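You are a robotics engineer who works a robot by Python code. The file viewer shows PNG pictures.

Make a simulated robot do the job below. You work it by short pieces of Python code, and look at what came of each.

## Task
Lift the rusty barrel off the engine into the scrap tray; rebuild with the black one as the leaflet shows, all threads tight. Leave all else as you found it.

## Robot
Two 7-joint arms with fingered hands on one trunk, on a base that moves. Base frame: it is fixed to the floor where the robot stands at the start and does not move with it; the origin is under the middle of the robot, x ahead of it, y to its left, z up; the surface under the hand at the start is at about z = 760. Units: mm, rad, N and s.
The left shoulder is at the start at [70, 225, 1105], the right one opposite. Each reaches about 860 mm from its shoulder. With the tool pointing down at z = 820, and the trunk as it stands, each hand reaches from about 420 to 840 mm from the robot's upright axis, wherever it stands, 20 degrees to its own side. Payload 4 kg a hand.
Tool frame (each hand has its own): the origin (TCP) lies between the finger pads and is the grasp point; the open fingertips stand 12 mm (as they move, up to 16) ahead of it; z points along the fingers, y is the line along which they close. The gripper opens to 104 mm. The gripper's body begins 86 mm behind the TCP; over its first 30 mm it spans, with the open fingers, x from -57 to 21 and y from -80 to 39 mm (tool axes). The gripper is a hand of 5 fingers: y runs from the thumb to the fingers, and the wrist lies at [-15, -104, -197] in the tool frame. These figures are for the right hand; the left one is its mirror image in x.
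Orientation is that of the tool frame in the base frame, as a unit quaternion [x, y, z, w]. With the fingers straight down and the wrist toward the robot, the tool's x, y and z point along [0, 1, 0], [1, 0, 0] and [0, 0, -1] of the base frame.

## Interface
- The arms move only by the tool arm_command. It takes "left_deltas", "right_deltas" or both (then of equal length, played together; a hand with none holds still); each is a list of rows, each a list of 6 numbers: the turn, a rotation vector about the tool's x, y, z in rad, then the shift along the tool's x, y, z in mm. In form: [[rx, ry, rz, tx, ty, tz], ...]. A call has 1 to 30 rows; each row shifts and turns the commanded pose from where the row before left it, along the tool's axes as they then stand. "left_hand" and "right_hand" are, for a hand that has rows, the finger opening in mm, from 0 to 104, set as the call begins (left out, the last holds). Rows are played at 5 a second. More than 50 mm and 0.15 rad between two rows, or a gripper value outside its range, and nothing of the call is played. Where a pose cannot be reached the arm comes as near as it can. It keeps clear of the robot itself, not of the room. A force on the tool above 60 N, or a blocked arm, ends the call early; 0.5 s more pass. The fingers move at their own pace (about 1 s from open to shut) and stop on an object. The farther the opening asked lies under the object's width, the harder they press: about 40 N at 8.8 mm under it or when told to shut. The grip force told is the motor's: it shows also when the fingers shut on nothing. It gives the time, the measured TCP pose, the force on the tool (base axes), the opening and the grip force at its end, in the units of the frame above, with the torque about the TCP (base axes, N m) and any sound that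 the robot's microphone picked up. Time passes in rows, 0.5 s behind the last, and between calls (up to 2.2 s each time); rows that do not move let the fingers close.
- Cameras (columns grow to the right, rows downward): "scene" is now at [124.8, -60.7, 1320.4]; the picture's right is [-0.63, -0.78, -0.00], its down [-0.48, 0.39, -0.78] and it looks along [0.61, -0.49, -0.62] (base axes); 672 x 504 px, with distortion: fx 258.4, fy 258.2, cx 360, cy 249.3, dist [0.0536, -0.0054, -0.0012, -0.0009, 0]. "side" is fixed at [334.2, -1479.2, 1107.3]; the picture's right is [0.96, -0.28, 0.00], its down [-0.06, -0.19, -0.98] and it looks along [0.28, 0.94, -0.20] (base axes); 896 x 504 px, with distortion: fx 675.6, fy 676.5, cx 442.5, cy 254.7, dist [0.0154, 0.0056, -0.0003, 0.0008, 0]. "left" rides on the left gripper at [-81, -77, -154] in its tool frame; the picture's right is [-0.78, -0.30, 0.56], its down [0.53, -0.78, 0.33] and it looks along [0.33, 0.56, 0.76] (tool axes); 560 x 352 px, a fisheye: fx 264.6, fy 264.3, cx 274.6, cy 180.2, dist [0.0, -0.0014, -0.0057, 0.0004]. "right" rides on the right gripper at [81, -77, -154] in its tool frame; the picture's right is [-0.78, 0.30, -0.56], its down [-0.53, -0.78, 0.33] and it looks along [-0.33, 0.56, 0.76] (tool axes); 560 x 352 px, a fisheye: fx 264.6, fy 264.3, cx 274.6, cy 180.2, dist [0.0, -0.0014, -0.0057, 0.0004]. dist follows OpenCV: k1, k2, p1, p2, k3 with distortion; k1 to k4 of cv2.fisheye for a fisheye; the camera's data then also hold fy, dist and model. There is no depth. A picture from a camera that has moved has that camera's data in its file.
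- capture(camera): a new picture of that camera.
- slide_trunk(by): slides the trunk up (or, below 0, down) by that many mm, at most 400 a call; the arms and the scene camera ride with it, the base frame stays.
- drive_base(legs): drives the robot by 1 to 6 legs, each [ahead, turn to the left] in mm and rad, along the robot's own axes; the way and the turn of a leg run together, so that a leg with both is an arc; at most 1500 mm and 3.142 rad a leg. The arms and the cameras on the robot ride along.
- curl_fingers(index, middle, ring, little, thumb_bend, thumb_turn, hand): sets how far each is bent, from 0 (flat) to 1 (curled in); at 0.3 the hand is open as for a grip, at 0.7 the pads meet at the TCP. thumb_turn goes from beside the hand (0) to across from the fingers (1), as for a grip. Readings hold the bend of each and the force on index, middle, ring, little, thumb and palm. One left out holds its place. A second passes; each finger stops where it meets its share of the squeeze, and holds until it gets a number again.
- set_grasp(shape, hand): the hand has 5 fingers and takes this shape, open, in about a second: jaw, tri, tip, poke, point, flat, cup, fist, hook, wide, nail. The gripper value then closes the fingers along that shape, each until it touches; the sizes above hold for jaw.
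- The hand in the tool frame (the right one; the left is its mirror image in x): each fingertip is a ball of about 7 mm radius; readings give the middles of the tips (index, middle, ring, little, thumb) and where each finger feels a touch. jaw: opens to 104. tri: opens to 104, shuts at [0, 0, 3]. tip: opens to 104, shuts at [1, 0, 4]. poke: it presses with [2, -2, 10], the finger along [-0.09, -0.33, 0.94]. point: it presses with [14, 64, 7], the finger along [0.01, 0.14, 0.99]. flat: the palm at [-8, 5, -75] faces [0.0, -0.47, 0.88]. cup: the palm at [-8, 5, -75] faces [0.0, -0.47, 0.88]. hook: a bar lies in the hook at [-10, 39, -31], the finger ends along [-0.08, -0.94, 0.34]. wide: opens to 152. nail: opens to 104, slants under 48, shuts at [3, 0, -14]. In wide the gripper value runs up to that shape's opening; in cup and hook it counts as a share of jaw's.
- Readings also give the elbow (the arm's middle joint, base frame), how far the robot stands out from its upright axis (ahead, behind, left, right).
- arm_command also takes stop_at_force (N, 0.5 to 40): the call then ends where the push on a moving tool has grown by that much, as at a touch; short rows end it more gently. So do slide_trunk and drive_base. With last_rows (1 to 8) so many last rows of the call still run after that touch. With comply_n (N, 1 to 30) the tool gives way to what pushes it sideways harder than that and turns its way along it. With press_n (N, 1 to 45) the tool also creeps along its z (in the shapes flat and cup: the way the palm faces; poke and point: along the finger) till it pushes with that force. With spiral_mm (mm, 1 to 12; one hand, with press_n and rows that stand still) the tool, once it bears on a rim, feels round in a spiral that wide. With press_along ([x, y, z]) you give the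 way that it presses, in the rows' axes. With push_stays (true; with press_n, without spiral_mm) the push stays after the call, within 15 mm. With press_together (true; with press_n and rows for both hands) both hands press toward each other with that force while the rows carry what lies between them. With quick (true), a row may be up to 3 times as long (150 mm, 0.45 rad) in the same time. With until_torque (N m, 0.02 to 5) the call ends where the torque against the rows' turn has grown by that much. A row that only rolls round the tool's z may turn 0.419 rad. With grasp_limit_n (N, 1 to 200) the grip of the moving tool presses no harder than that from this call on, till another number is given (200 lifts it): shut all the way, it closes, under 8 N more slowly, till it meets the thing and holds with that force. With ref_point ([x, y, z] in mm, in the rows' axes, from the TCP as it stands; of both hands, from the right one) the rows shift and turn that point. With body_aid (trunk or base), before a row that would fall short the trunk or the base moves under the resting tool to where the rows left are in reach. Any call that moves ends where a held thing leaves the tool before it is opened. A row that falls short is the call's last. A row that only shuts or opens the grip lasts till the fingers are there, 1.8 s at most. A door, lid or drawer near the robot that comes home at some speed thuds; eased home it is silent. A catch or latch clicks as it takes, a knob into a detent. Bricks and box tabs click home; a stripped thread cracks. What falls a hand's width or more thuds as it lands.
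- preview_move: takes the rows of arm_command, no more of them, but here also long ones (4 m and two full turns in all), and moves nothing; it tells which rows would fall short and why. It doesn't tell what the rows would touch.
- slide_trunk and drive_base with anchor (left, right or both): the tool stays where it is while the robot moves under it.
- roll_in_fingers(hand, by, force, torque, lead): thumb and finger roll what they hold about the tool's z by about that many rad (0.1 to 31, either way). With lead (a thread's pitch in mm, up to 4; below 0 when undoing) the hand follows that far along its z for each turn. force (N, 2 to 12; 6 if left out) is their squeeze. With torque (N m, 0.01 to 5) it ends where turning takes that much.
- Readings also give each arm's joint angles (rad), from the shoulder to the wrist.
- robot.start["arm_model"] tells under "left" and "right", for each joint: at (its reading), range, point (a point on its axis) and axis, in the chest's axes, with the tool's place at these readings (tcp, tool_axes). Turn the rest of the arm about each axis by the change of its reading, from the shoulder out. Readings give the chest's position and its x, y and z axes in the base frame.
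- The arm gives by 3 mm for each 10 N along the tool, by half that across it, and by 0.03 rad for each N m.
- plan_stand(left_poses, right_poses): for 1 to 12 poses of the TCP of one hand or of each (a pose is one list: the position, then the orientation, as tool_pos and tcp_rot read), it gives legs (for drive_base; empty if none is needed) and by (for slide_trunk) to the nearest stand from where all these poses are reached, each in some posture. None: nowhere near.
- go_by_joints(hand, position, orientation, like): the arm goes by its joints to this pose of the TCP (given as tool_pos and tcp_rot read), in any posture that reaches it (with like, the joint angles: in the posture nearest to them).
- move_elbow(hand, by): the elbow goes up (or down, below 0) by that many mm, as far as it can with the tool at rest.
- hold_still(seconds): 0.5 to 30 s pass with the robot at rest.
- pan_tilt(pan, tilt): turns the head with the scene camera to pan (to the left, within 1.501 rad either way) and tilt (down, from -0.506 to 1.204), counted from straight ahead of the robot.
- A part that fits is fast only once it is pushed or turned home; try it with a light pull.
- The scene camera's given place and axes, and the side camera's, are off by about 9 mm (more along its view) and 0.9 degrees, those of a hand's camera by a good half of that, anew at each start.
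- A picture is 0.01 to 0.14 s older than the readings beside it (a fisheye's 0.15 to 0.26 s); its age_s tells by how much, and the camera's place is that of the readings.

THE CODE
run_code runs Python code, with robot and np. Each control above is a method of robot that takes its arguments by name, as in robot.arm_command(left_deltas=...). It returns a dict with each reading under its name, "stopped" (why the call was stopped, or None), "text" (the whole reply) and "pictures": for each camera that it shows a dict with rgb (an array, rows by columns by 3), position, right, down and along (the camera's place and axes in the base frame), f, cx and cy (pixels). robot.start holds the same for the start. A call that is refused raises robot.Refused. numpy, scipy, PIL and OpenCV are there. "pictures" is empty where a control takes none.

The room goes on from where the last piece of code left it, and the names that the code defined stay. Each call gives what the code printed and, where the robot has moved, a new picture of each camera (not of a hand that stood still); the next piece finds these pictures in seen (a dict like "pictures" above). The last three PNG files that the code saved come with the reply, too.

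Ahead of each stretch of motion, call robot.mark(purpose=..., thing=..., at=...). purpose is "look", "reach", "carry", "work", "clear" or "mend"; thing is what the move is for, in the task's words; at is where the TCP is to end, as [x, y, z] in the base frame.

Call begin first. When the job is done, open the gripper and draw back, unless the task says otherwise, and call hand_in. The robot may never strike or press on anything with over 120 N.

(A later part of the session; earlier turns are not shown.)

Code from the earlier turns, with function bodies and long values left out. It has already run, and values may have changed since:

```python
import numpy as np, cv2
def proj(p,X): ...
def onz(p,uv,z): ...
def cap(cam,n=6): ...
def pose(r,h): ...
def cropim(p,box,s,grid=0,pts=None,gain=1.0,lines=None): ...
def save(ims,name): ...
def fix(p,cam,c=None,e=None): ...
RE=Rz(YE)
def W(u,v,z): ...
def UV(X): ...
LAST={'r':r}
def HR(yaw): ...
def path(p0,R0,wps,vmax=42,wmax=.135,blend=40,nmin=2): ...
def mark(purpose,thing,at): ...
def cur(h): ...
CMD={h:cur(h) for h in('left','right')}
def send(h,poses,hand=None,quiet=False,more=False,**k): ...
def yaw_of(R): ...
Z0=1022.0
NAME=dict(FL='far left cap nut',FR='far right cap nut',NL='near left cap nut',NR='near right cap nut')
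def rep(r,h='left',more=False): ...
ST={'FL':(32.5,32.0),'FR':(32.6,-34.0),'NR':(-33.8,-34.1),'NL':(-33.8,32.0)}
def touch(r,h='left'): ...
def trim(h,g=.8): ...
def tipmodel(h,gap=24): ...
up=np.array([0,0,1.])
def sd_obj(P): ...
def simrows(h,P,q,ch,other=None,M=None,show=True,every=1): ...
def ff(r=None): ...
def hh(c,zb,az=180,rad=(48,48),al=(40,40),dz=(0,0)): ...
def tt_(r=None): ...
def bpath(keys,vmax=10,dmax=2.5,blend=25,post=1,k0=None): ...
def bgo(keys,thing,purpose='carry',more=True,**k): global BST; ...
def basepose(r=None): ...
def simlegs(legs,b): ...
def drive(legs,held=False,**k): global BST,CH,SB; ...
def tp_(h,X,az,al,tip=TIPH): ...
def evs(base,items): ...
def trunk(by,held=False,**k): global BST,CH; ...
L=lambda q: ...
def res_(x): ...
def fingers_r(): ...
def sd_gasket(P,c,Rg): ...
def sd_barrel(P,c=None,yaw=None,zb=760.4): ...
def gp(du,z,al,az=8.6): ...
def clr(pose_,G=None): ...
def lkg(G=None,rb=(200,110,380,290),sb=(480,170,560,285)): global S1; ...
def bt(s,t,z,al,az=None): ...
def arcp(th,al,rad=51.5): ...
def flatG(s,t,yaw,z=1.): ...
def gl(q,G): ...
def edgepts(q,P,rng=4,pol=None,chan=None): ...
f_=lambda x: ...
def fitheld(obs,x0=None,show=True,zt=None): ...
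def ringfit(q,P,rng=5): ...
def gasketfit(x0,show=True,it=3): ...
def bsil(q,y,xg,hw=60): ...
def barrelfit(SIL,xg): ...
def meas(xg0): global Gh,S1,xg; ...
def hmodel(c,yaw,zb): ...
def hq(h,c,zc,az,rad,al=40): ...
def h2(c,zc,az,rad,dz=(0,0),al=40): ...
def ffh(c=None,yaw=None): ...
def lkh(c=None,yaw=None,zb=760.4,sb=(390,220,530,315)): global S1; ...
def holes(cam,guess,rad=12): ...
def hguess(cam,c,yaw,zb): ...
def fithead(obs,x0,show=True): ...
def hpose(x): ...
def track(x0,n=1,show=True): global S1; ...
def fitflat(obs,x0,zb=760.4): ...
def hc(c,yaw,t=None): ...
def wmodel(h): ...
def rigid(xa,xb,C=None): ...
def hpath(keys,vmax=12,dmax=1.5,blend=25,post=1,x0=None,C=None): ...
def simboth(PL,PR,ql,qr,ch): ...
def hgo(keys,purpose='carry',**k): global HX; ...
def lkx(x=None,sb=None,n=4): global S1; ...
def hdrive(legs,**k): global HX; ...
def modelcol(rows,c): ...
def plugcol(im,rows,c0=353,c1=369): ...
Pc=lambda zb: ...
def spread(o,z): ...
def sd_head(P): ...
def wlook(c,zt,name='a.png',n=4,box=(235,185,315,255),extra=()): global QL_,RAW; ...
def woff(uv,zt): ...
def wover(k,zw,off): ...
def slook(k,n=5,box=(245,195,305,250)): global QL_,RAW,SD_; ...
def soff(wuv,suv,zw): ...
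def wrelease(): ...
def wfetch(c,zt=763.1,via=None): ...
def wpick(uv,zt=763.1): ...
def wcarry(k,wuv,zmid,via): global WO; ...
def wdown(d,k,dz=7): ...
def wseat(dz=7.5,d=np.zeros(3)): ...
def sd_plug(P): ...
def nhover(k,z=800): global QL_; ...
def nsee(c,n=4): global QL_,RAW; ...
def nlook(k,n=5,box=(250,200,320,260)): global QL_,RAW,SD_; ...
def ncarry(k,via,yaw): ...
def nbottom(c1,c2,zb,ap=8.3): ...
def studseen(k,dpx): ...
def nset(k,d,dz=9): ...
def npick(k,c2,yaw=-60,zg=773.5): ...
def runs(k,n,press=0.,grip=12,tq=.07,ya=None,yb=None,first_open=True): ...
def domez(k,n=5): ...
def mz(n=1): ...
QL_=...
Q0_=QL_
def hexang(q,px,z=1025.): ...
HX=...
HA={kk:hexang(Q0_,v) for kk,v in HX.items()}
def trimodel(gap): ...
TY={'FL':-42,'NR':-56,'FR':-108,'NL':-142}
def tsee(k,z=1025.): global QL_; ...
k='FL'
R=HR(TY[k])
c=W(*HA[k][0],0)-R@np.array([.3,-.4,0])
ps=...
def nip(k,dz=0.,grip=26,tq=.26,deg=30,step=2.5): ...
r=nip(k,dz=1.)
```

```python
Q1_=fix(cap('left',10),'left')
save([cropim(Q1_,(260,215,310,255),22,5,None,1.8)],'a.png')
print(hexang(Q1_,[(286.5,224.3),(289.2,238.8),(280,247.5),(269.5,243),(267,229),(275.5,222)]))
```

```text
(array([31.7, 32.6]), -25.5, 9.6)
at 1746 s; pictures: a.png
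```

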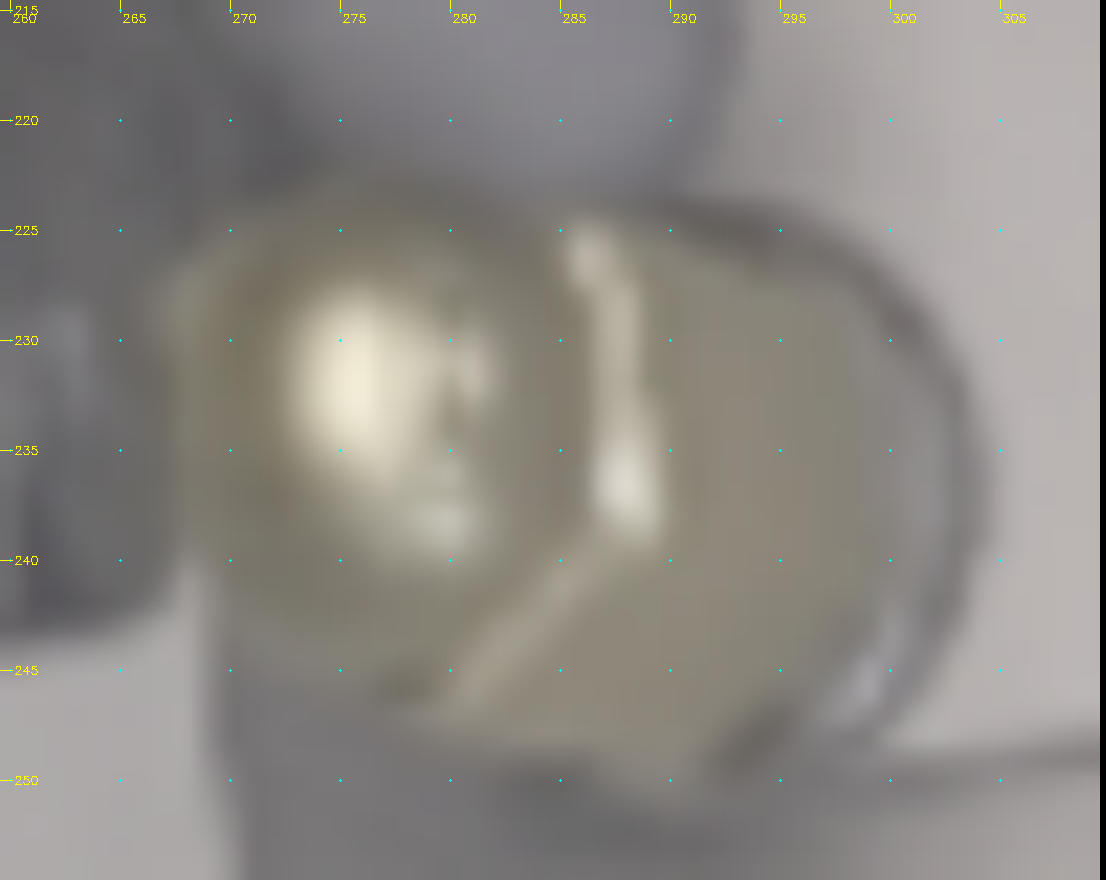

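```python
HA['FL']=(HA['FL'][0],-26.,9.4); TY['FL']=-42
p,R=CMD['left']; c=p.copy()
mark('mend',NAME[k],np.r_[c[:2],1040])
ps=[(np.r_[c[:2],z],HR(y)) for z,y in ((1030,-72),(1038,-69),(1043,-63),(1045,-56),(1045,-50))]
r=send('left',ps,50); print(r['left_finger forces'],r['left_fingertips'][:2],r['left_fingertips'][4],touch(r))
if not r['stopped'] and r['left_fingertips'][4][1]<-20:
    trim('left',.6); R=HR(TY[k]); c=W(*HA[k][0],0)-R@np.array([.3,-.4,0]); mark('reach',NAME[k],np.r_[c[:2],Z0])
    r=send('left',[(np.r_[c[:2],z],HR(y)) for z,y in ((1042,-45),(1035,-42),(1028,-42),(1023.5,-42),(1022.3,-42),(1022.3,-42))],28); print(r['left_finger forces'],touch(r)); tsee(k)
```

```text
t 1747.6 left uvz [  30.42   31.63 1044.  ] rpy [  0.     0.   -49.98] F [-0.2  -0.02 -0.5 ] M [ 0.02 -0.03  0.  ] gap 51.4 grip 0.0 stop: None
[0.0, 0.0, 0.0, 0.0, 0.0, 0.1] [[-8.1, 32.1, 2.5], [8.1, 32.0, 4.4]] [-1.0, -34.3, 2.5] []
t 1749.2 left uvz [  32.84   28.87 1020.2 ] rpy [  0.     0.   -41.97] F [0.5  0.05 0.1 ] M [-0.01  0.04 -0.01] gap 28.3 grip 0.0 stop: None
[0.0, 0.1, 0.0, 0.0, 0.1, 0.0] []
tcp [  32.8   28.8 1020.3] cmd [  32.2   30.5 1022.3] nut in tool [ 1.1 -2.  -4.7]
at 1749 s; pictures: scene, left, side, a.png
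```

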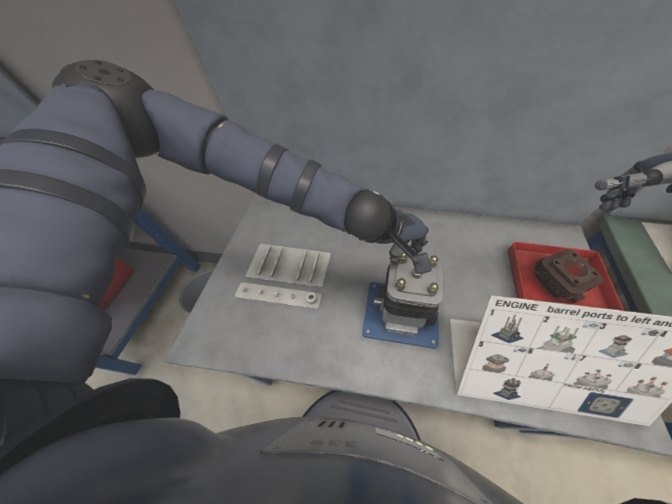

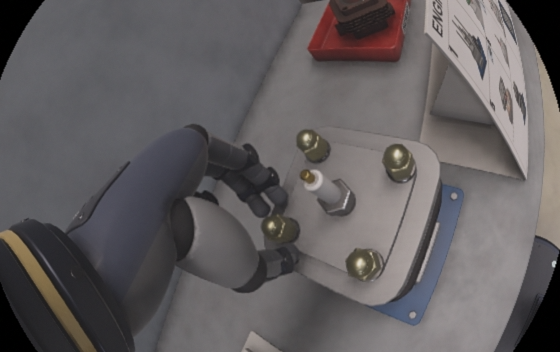

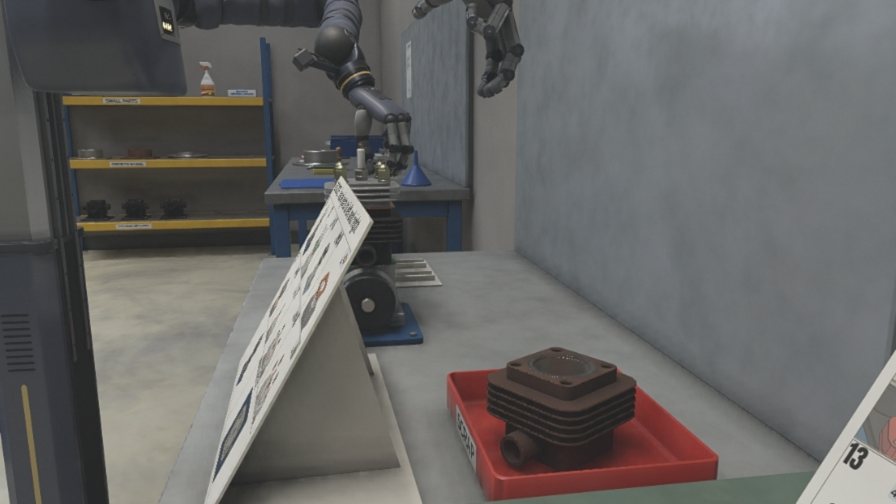

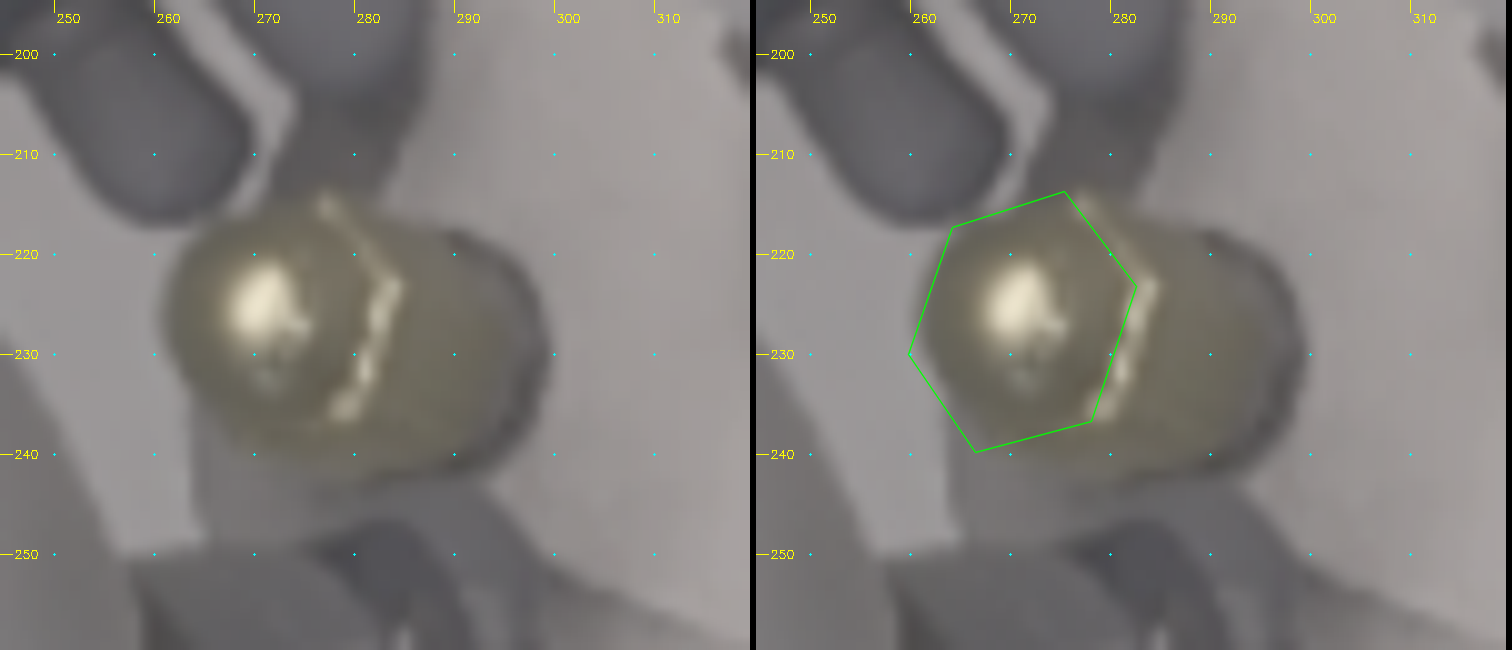

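```python
def st(r):
    p,R=pose(r,'left'); T=np.array(r['left_fingertips'])
    print('yaw %.1f'%yaw_of(R),'Mz',r['left_moment'][2],'F',np.round(R.T@np.array(r['left_ft_force']),1),'ff',[r['left_finger forces'][i] for i in (0,1,4)],'tips',T[[0,1,4]].tolist(),'z',round(p[2],1),[l for l in r['text'].split('\n') if 'sound' in l.lower() or 'heard' in l.lower()])
def nip(k,d=np.zeros(3),grip=28,goal=.24,deg=30,step=4):
    p,R=CMD['left']; p=p+d; y0=yaw_of(R); mark('work',NAME[k],p)
    r=send('left',[(p,R)]*4,0,grasp_limit_n=grip,quiet=True); st(r)
    x0=r['left_fingertips'][4][0]; a=0; best=0
    while a<deg:
        if r['stopped'] or np.hypot(*r['left_ft_force'][:2])>7 or r['left_fingertips'][4][0]>x0+2.5: print('drift'); break
        s=step*(1.5 if a==0 else 1 if best<goal-.07 else .6)
        r=send('left',[(p,HR(y0-a-s*t)) for t in (.5,1)],quiet=True); a+=s; st(r); m=r['left_moment'][2]
        if m>=goal: print('goal'); break
        if m<best-.05: print('slip'); break
        best=max(best,m)
    return r
r=nip(k,RE@np.array([-.5,.8,1.])); tsee(k)
```

```text
yaw -42.0 Mz -0.02 F [ 0.5  1.8 -0.2] ff [4.0, 4.8, 7.0] tips [[-9.8, 11.0, 4.0], [8.3, 9.8, 4.1], [0.4, -14.7, 2.7]] z 1023.1 []
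yaw -48.0 Mz 0.02 F [ 1.9 -0.1 -0.3] ff [10.3, 11.8, 16.7] tips [[-9.8, 11.0, 4.0], [10.1, 8.5, 3.9], [0.0, -13.4, 2.9]] z 1022.4 []
yaw -51.9 Mz 0.08 F [3.7 1.5 1.1] ff [12.1, 16.6, 17.9] tips [[-9.8, 11.0, 4.0], [9.8, 7.5, 4.2], [-1.0, -13.7, 3.8]] z 1022.6 []
yaw -55.9 Mz -0.04 F [ 2.3 -3.8  1.7] ff [21.9, 27.0, 22.3] tips [[-9.9, 10.1, 2.7], [11.4, 6.9, 3.5], [-0.4, -12.8, 1.8]] z 1022.3 []
slip
tcp [  31.4   31.3 1022.2] cmd [  31.7   31.3 1023.3] nut in tool [ 0.4  0.6 -2.8]
at 1754 s; pictures: scene, left, side, a.png
```

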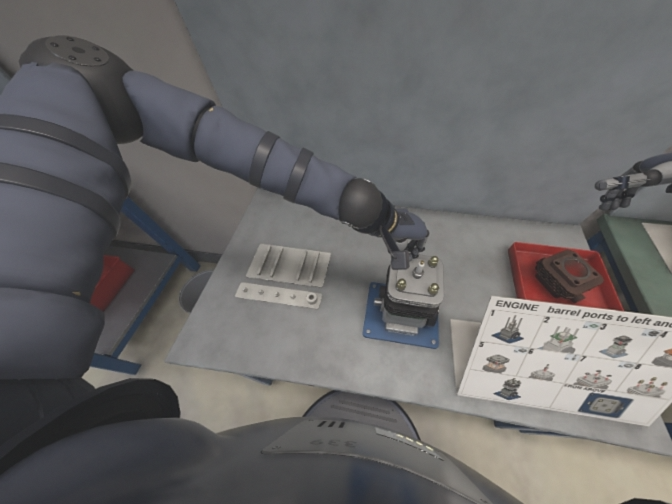

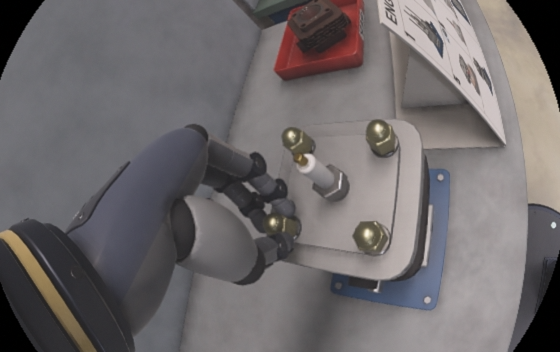

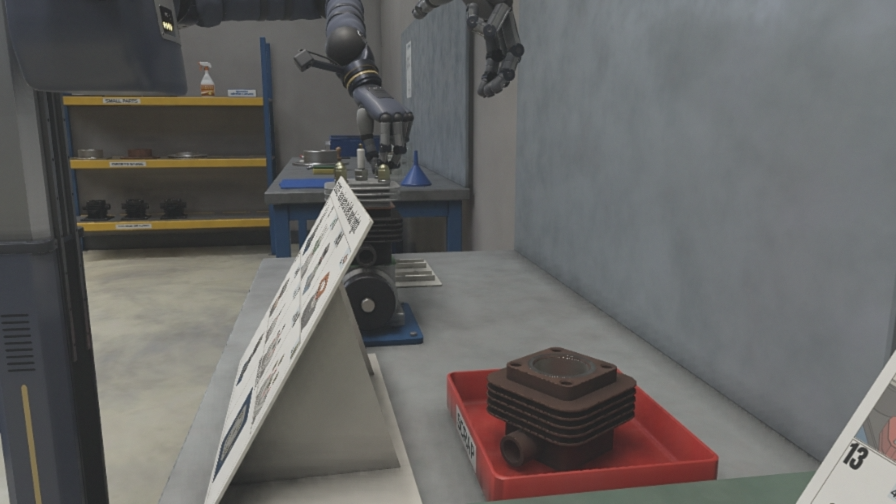

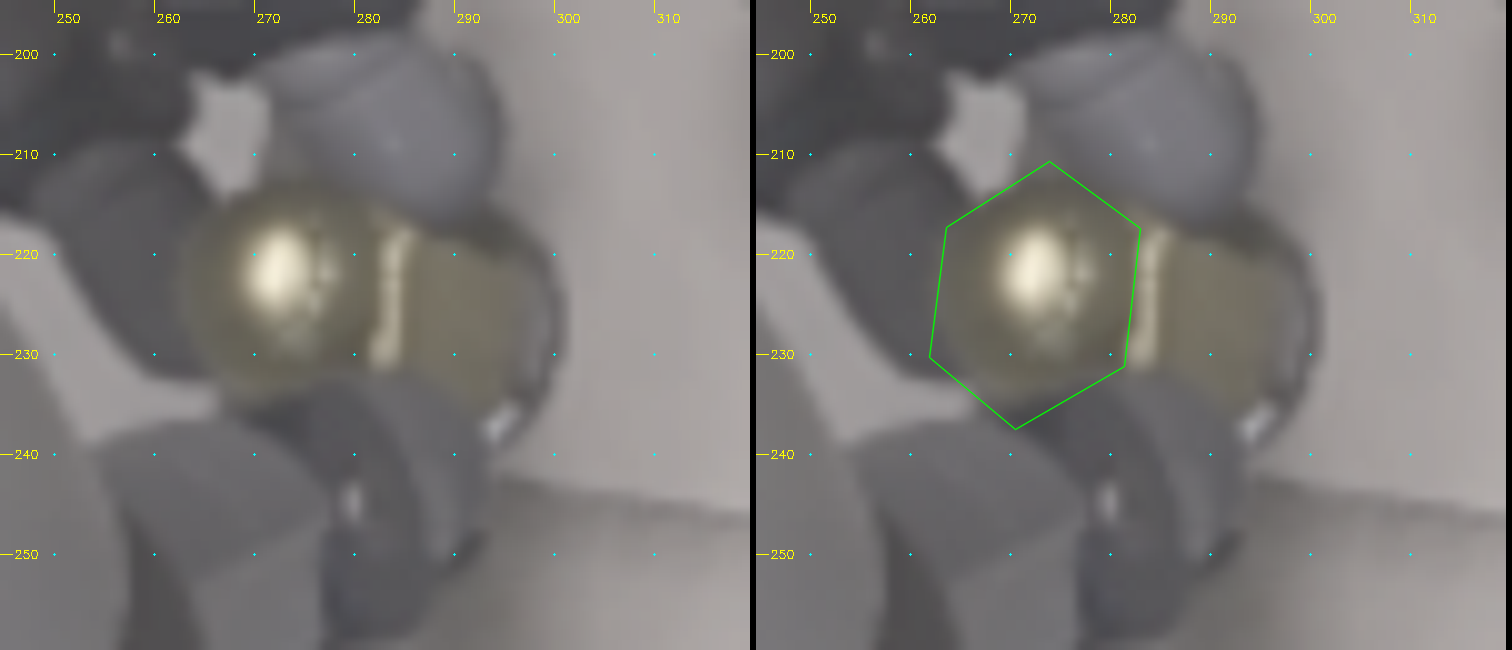

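```python
def more(k,goal=.24,deg=24,step=4):
    p,R=CMD['left']; y0=yaw_of(R); r=LAST['r']; x0=r['left_fingertips'][4][0]; a=0; best=r['left_moment'][2]
    while a<deg:
        s=step*(1 if best<goal-.07 else .6)
        r=send('left',[(p,HR(y0-a-s*t)) for t in (.5,1)],quiet=True); a+=s; st(r); m=r['left_moment'][2]
        if m>=goal: print('goal'); break
        if r['stopped'] or np.hypot(*r['left_ft_force'][:2])>8 or r['left_fingertips'][4][0]>x0+2.5: print('drift'); break
        if m<best-.08: print('slip'); break
        best=max(best,m)
    return r
r=more(k); tsee(k)
```

```text
yaw -59.8 Mz 0.06 F [ 4.6 -1.6  1.6] ff [17.4, 28.1, 23.6] tips [[-12.0, 9.3, 3.4], [8.7, 7.8, 3.3], [-1.5, -12.1, 2.1]] z 1022.4 []
yaw -64.1 Mz -0.05 F [-0.2 -3.6  1.2] ff [24.8, 25.3, 23.5] tips [[-6.7, 11.3, 4.4], [11.8, 6.5, 2.8], [-1.2, -12.3, 2.1]] z 1023.5 []
slip
tcp [  31.4   32.4 1023.5] cmd [  31.7   31.3 1023.3] nut in tool [ 0.   1.6 -1.5]
at 1755 s; pictures: scene, left, side, a.png
```

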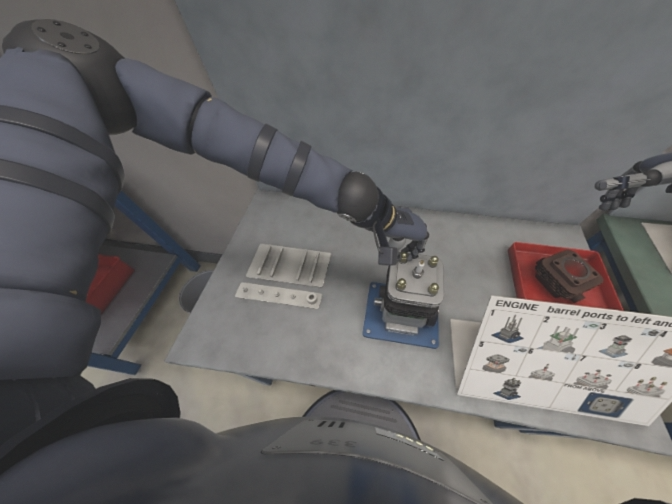

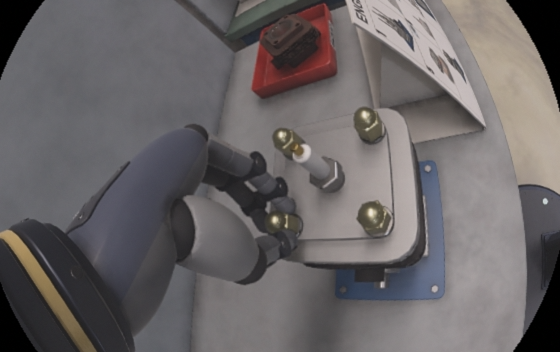

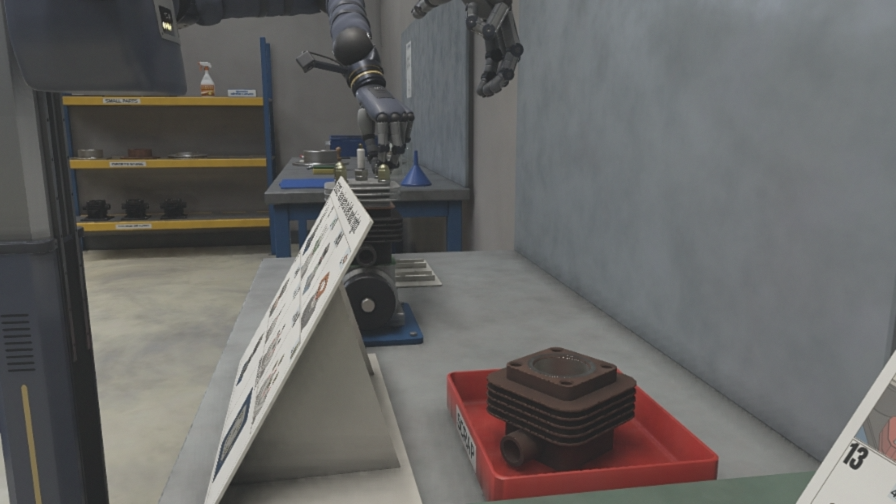

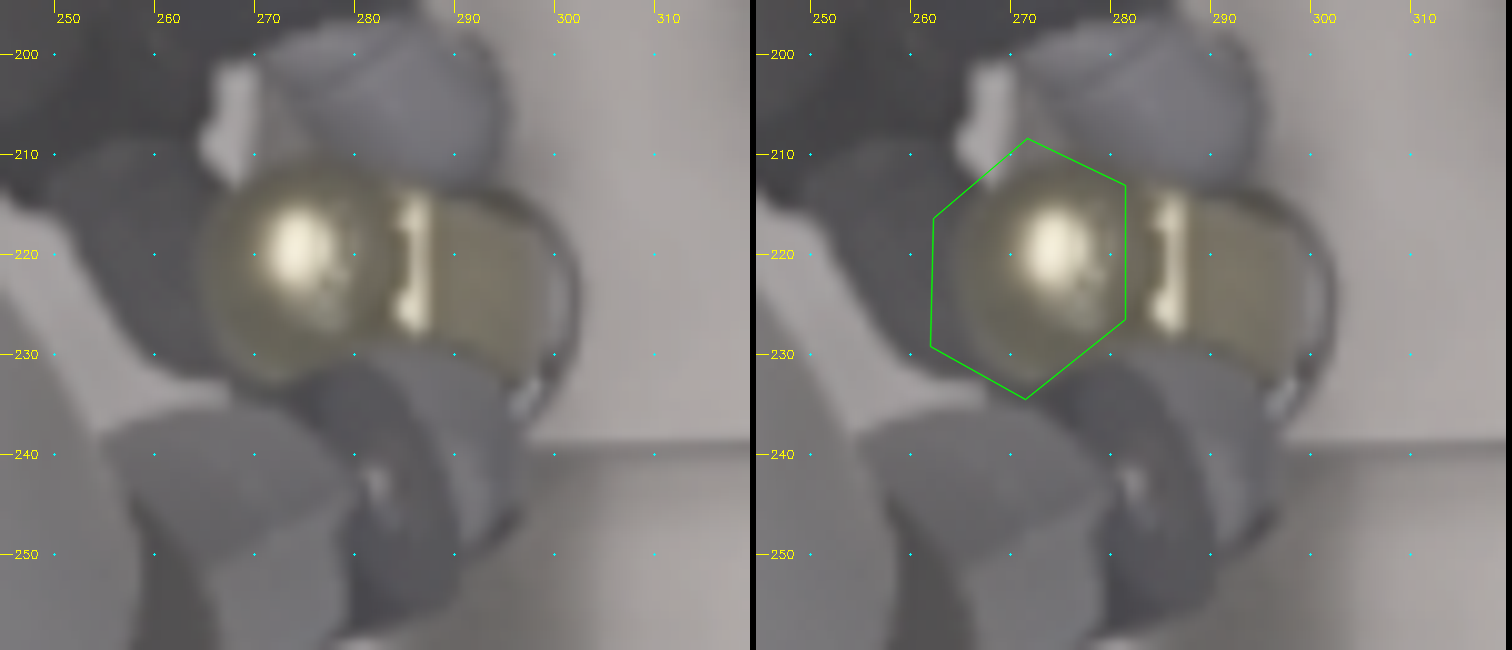

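```python
p,R=CMD['left']; M=trimodel(30)
ps=[(p,R)]*2+[(np.r_[p[:2],1028],R),(np.r_[p[:2],1042],R)]+path(np.r_[p[:2],1042],R,[(W(36,28,1084),HR(-72)),(W(33,-33,1087),HR(-108))],vmax=22,wmax=.12,blend=20)
cl=[int((sd_plug(a+M[:,:3]@b.T)-M[:,3]).min()) for a,b in ps]; print(cl,len(ps)); assert min(cl)>=8
mark('clear',NAME['FL'],ps[-1][0])
r=send('left',ps,30); print(r['left_finger forces'],touch(r))
if not r['stopped']:
    k='FR'; mark('reach',NAME[k],W(*HA[k][0],Z0))
    r=rep(robot.set_grasp(shape='tip',hand='left'),'left'); print(r['left_fingertips'])
    Q2_=fix(cap('left',8),'left'); ims=[]
    for kk in ('FL','FR','NR','NL'):
        u,v=np.ravel(proj(Q2_,W(*ST[kk],1020))); b=(int(u)-18,int(v)-18,int(u)+18,int(v)+18); c=W(*HA[kk][0],1025)
        hexp=np.array([c+RE@np.array([9.5*np.cos(a),9.5*np.sin(a),0]) for a in np.radians(HA[kk][1]+60*np.arange(7))])
        ims.append(cropim(Q2_,b,13,5,proj(Q2_,hexp),1.6))
    save(ims,'a.png')
```

```text
[16, 16, 16, 19, 21, 23, 26, 25, 27, 31, 32, 34, 36] 13
t 1760.1 left uvz [  33.49  -31.72 1088.2 ] rpy [   0.22    0.14 -107.83] F [-1.06  1.39  0.1 ] M [0.03 0.   0.01] gap 29.8 grip 0.1 stop: None
[0.0, 0.0, 0.0, 0.0, 0.0, 0.1] []
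t 1761.0 left uvz [  33.3   -31.84 1088.1 ] rpy [   0.1     0.13 -107.83] F [ 0.54  0.56 -0.1 ] M [ 0.02 -0.01  0.01] gap 96.3 grip 0.1 stop: None
[[0.6, 56.5, 3.1], [8.9, -3.5, -42.6], [24.7, -6.9, -55.3], [35.9, -7.8, -61.7], [-0.3, -58.8, 2.0]]
at 1762 s; pictures: scene, left, side, a.png
```

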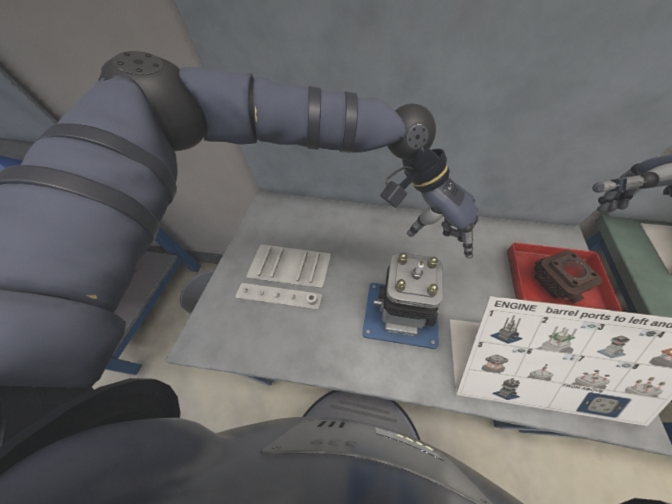

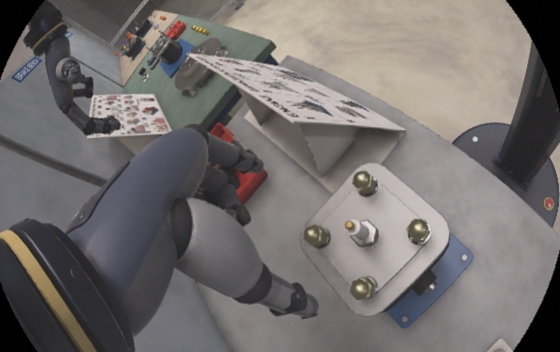

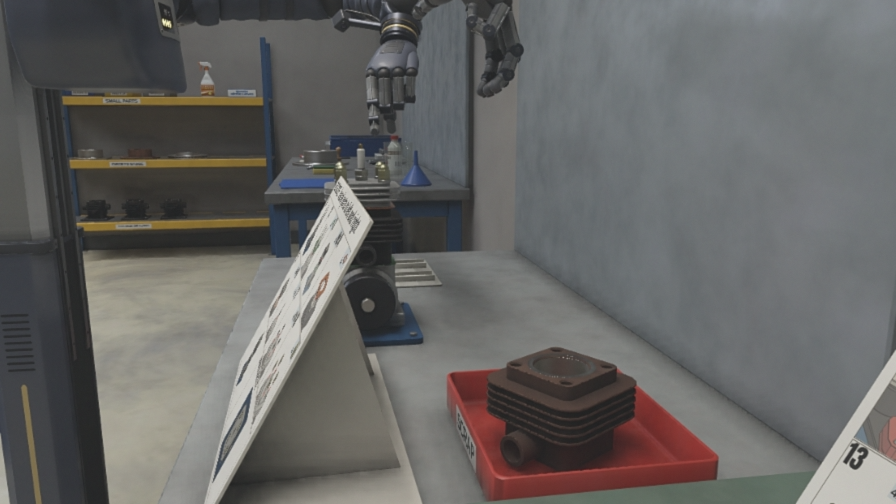

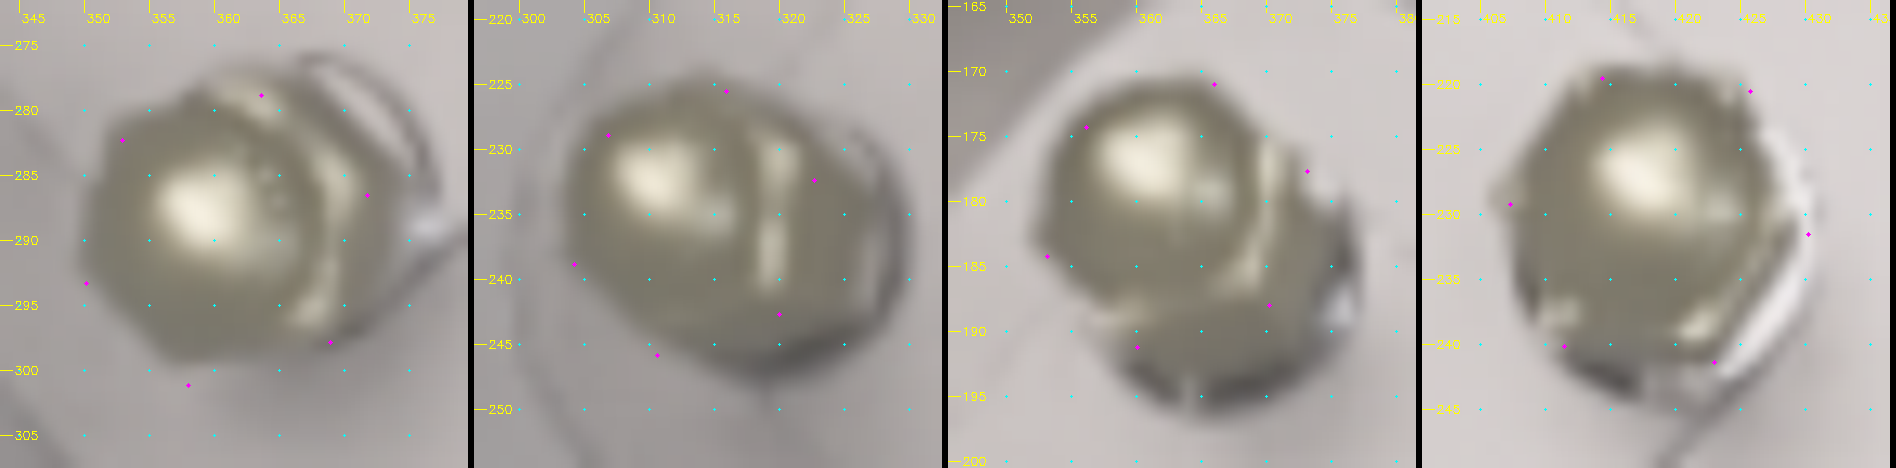

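```python
trim('left',.7); R=HR(TY[k]); c=W(*HA[k][0],0)-R@np.array([-.6,-.6,0])
ps=[(np.r_[c[:2],z],R) for z in (1086,1080,1069,1055,1042,1032,1025.5,1022.8,1022.8)]
r=send('left',ps,28); print(r['left_finger forces'],r['left_fingertips'],touch(r)); tsee(k)
```

```text
t 1766.3 left uvz [  31.54  -35.96 1021.3 ] rpy [   0.22    0.14 -107.83] F [-0.05  0.5   0.  ] M [-0.01  0.03 -0.01] gap 27.4 grip 0.1 stop: None
[0.0, 0.1, 0.0, 0.1, 0.1, 0.1] [[0.0, 21.0, 3.5], [8.8, -3.5, -46.2], [24.7, -6.9, -55.3], [36.4, -7.7, -61.5], [0.2, -22.0, 2.7]] []
tcp [  31.8  -35.9 1021.7] cmd [  32.2  -35.4 1022.8] nut in tool [-0.4 -1.3 -3.3]
at 1766 s; pictures: scene, left, side, a.png
```

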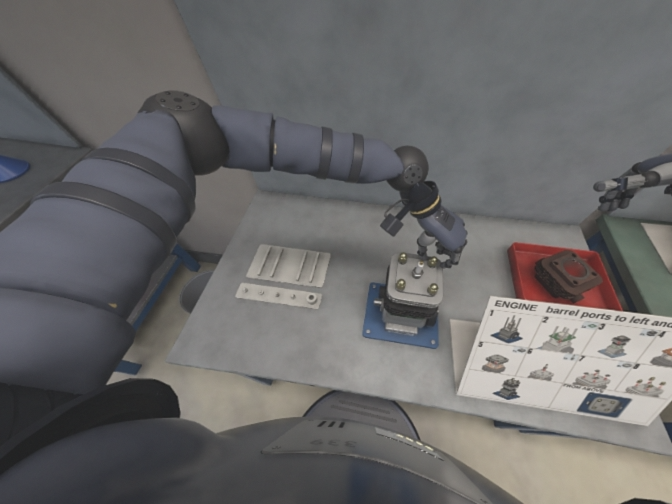

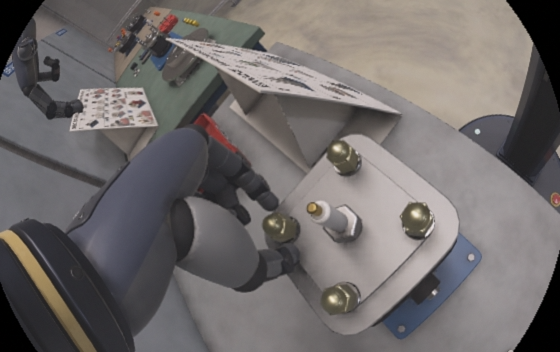

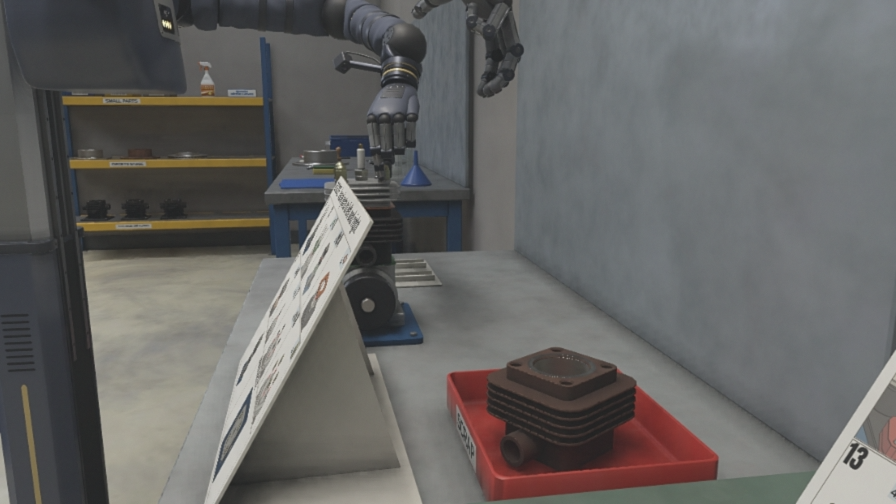

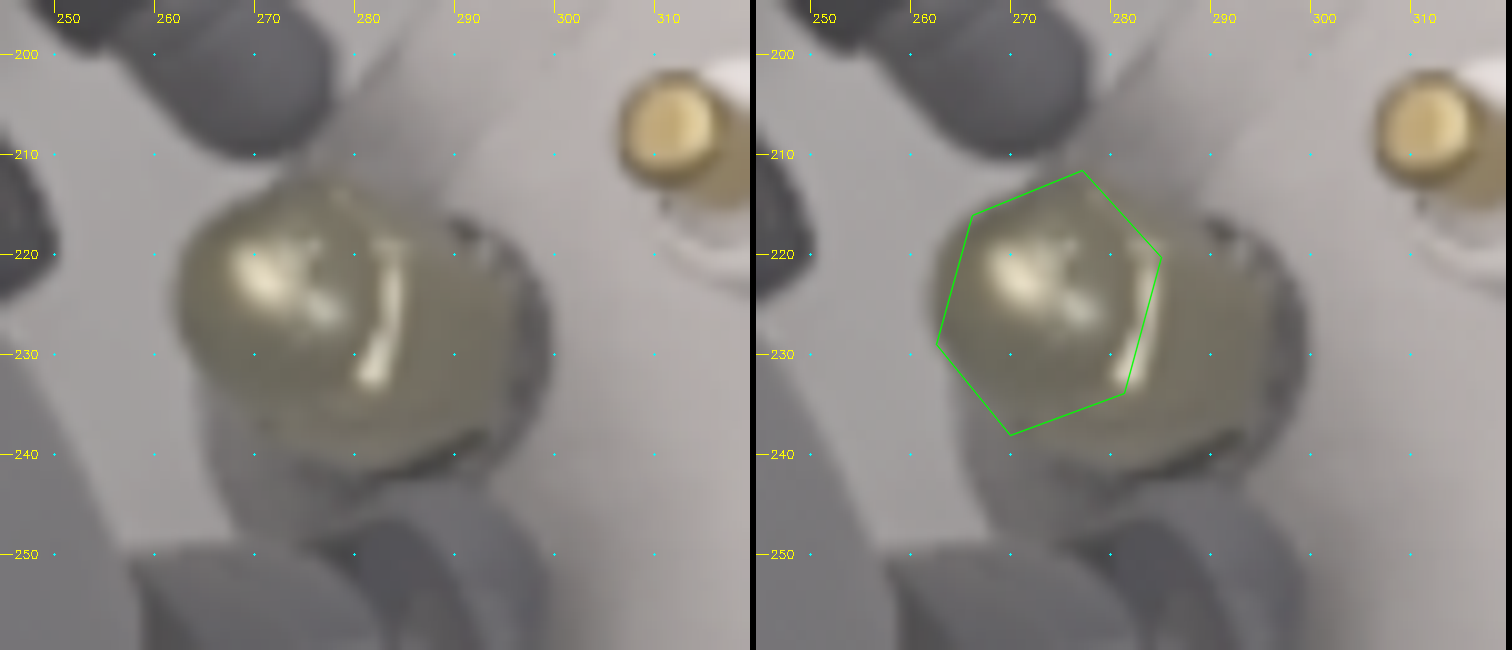

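```python
def nip(k,d=np.zeros(3),grip=28,goal=.24,deg=48,step=5):
    p,R=CMD['left']; p=p+d; y0=yaw_of(R); mark('work',NAME[k],p)
    r=send('left',[(p,R)]*3,0,grasp_limit_n=grip,quiet=True); st(r)
    if min(r['left_finger forces'][0],r['left_finger forces'][4])<.75*grip: r=send('left',[(p,R)]*3,quiet=True); st(r)
    if r['stopped'] or np.hypot(*r['left_ft_force'][:2])>7: print('drift'); return r
    return more(k,goal,deg,step)
r=nip(k); tsee(k)
```

```text
yaw -107.8 Mz 0.03 F [ 0.8 -0.6  0.1] ff [26.1, 0.0, 27.8] tips [[-1.0, 11.4, 3.6], [7.9, -3.3, -55.3], [1.0, -12.7, 3.5]] z 1021.1 []
yaw -112.7 Mz 0.04 F [ 1.9 -1.6  0.6] ff [26.0, 0.0, 27.5] tips [[-1.0, 11.4, 3.6], [8.3, -2.2, -58.9], [-1.6, -13.0, 3.5]] z 1021.1 []
yaw -118.1 Mz 0.0 F [ 1.8 -2.2 -0.7] ff [25.4, 0.1, 27.6] tips [[-1.0, 11.4, 3.6], [8.3, -2.2, -58.9], [-2.4, -13.0, 3.2]] z 1020.6 []
yaw -123.0 Mz 0.06 F [-0.4 -1.  -0.3] ff [26.7, 0.0, 28.1] tips [[-1.0, 11.4, 3.6], [8.3, -2.2, -58.9], [-4.4, -13.0, 2.2]] z 1021.2 []
yaw -127.6 Mz 0.09 F [ 1.8  1.  -0.3] ff [28.3, 0.0, 27.7] tips [[-1.0, 11.4, 3.6], [8.3, -2.2, -58.9], [-4.4, -13.0, 2.2]] z 1021.4 []
yaw -132.7 Mz 0.11 F [ 1.9 -0.1 -0.3] ff [28.6, 0.1, 28.2] tips [[-1.0, 11.4, 3.6], [8.3, -2.2, -58.9], [-4.4, -13.0, 2.2]] z 1021.2 []
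yaw -137.7 Mz 0.16 F [ 2.   0.8 -0.1] ff [29.5, 0.1, 28.6] tips [[-1.0, 11.4, 3.6], [8.3, -2.2, -58.9], [-2.4, -12.7, 2.3]] z 1021.2 []
yaw -142.6 Mz 0.16 F [0.6 2.3 0.3] ff [29.9, 0.0, 27.2] tips [[-0.6, 14.2, 3.9], [8.3, -2.2, -58.9], [-3.6, -12.4, 2.7]] z 1021.3 []
yaw -147.5 Mz 0.24 F [0.6 0.5 0. ] ff [29.9, 0.1, 28.4] tips [[-0.6, 14.2, 3.9], [8.3, -2.2, -58.9], [-1.8, -12.7, 3.5]] z 1021.2 []
goal
tcp [  33.1  -35.4 1021.5] cmd [  32.2  -35.4 1022.8] nut in tool [-1.4  0.7 -3.5]
at 1774 s; pictures: scene, left, side, a.png
```

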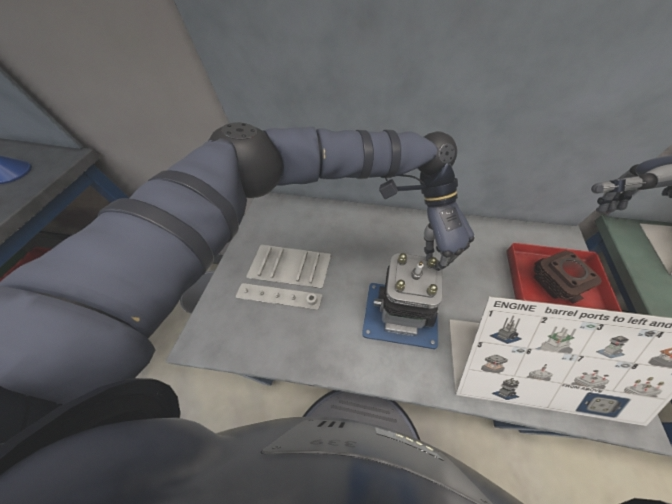

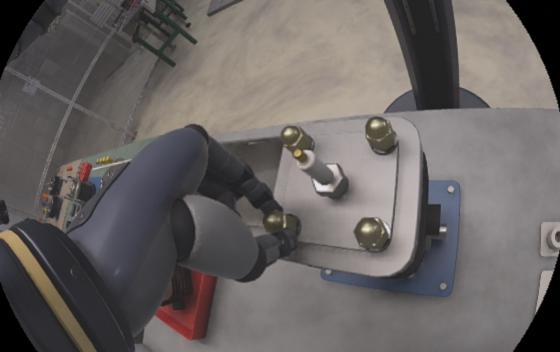

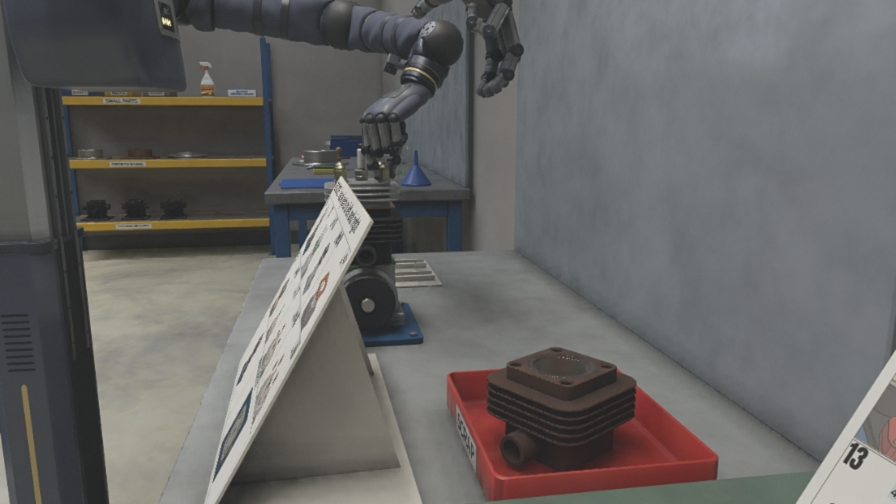

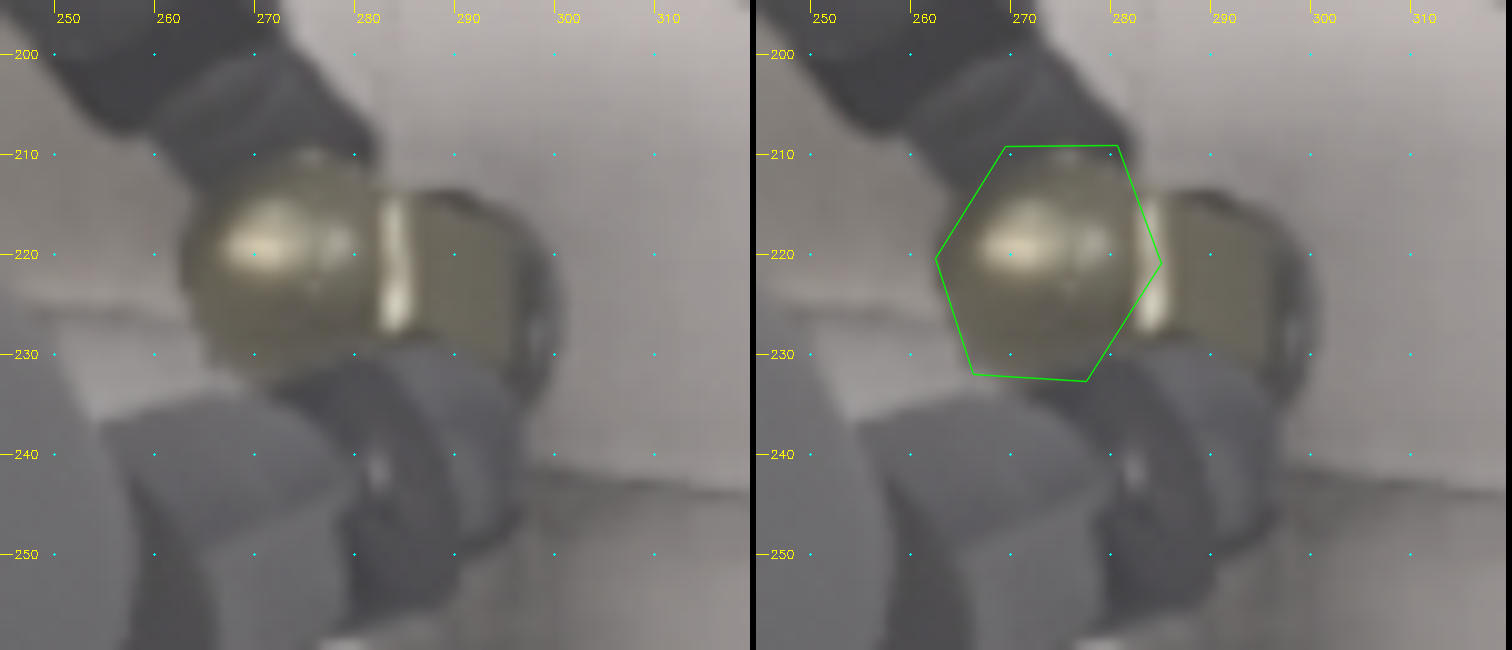

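```python
p,R=CMD['left']; y0=yaw_of(R)
r=send('left',[(p,HR(y0-a)) for a in (2,4)],quiet=True); st(r); print(r['text'].split('\n')[-3:])
```

```text
yaw -151.4 Mz 0.25 F [ 0.5 -0.7 -1.1] ff [28.6, 0.0, 29.2] tips [[-0.7, 12.1, 4.3], [8.3, -2.2, -58.9], [-2.0, -13.3, 3.4]] z 1021.2 []
['chest position: [117.1, -269.9, 1326.0]', 'chest axes: [[0.9888, -0.149, -0.0002], [0.149, 0.9888, 0.0002], [0.0002, -0.0002, 1.0]]', 'head pan, tilt: [0.201, 0.998]']
at 1775 s; pictures: scene, left, side
```

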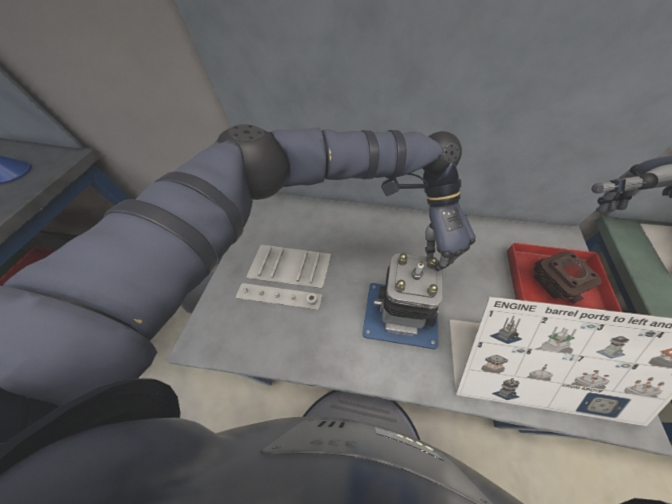

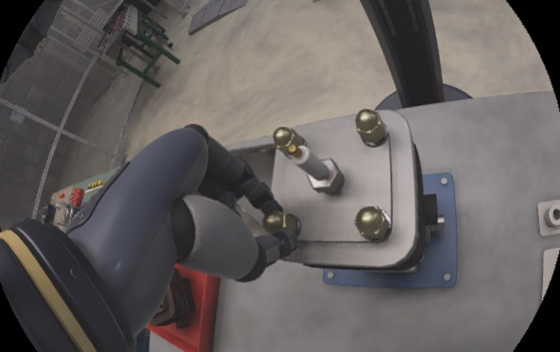

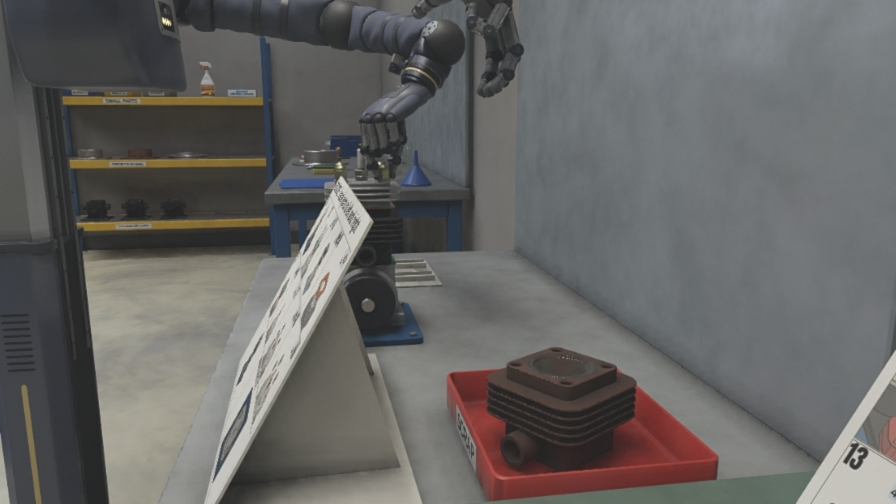

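```python
def hop(k0,k,top=1088):
    p,R=CMD['left']; R1=HR(TY[k]); c=W(*HA[k][0],0)-R1@np.array([-.6,-.6,0]); M=tipmodel('left',28)
    a=[(p,R)]*2+[(p+z*up,R) for z in (5,16)]
    b=path(a[-1][0],R,[(np.r_[p[:2],top],R),(np.r_[c[:2],top],R1),(np.r_[c[:2],1034],R1)],vmax=24,wmax=.13,blend=22)+[(np.r_[c[:2],z],R1) for z in (1026,1022.8,1022.8)]
    cl=[int((sd_plug(x+M[:,:3]@y.T)-M[:,3]).min()) for x,y in a+b]; print(cl,len(a+b)); assert min(cl)>=8
    mark('clear',NAME[k0],a[-1][0]); n=len(a)+2
    r=send('left',(a+b)[:n],28,quiet=True); print(r['left_finger forces'],touch(r))
    if r['stopped'] or max(r['left_finger forces'])>1.5: return r
    mark('reach',NAME[k],np.r_[c[:2],Z0])
    r=send('left',(a+b)[n:]); print(r['left_finger forces'],touch(r)); tsee(k); return r
k='NL'; r=hop('FR',k)
```

```text
[26, 26, 26, 27, 31, 32, 31, 21, 19, 27, 35, 33, 26, 20, 17, 16, 16] 17
[0.0, 0.1, 0.0, 0.0, 0.1, 0.0] []
t 1780.3 left uvz [ -32.56   30.71 1021.9 ] rpy [   0.27    0.24 -142.21] F [-0.29  0.77 -0.1 ] M [-0.06 -0.04 -0.04] gap 26.8 grip 0.1 stop: None
[0.0, 0.0, 0.1, 0.8, 0.0, 0.0] ['left_touch: [-, -, -, [39.3, -4.8, -44.0], -]']
tcp [ -33.    30.5 1022. ] cmd [ -34.    30.4 1022.8] nut in tool [-1.1  0.3 -3. ]
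at 1780 s; pictures: scene, left, side, a.png
```

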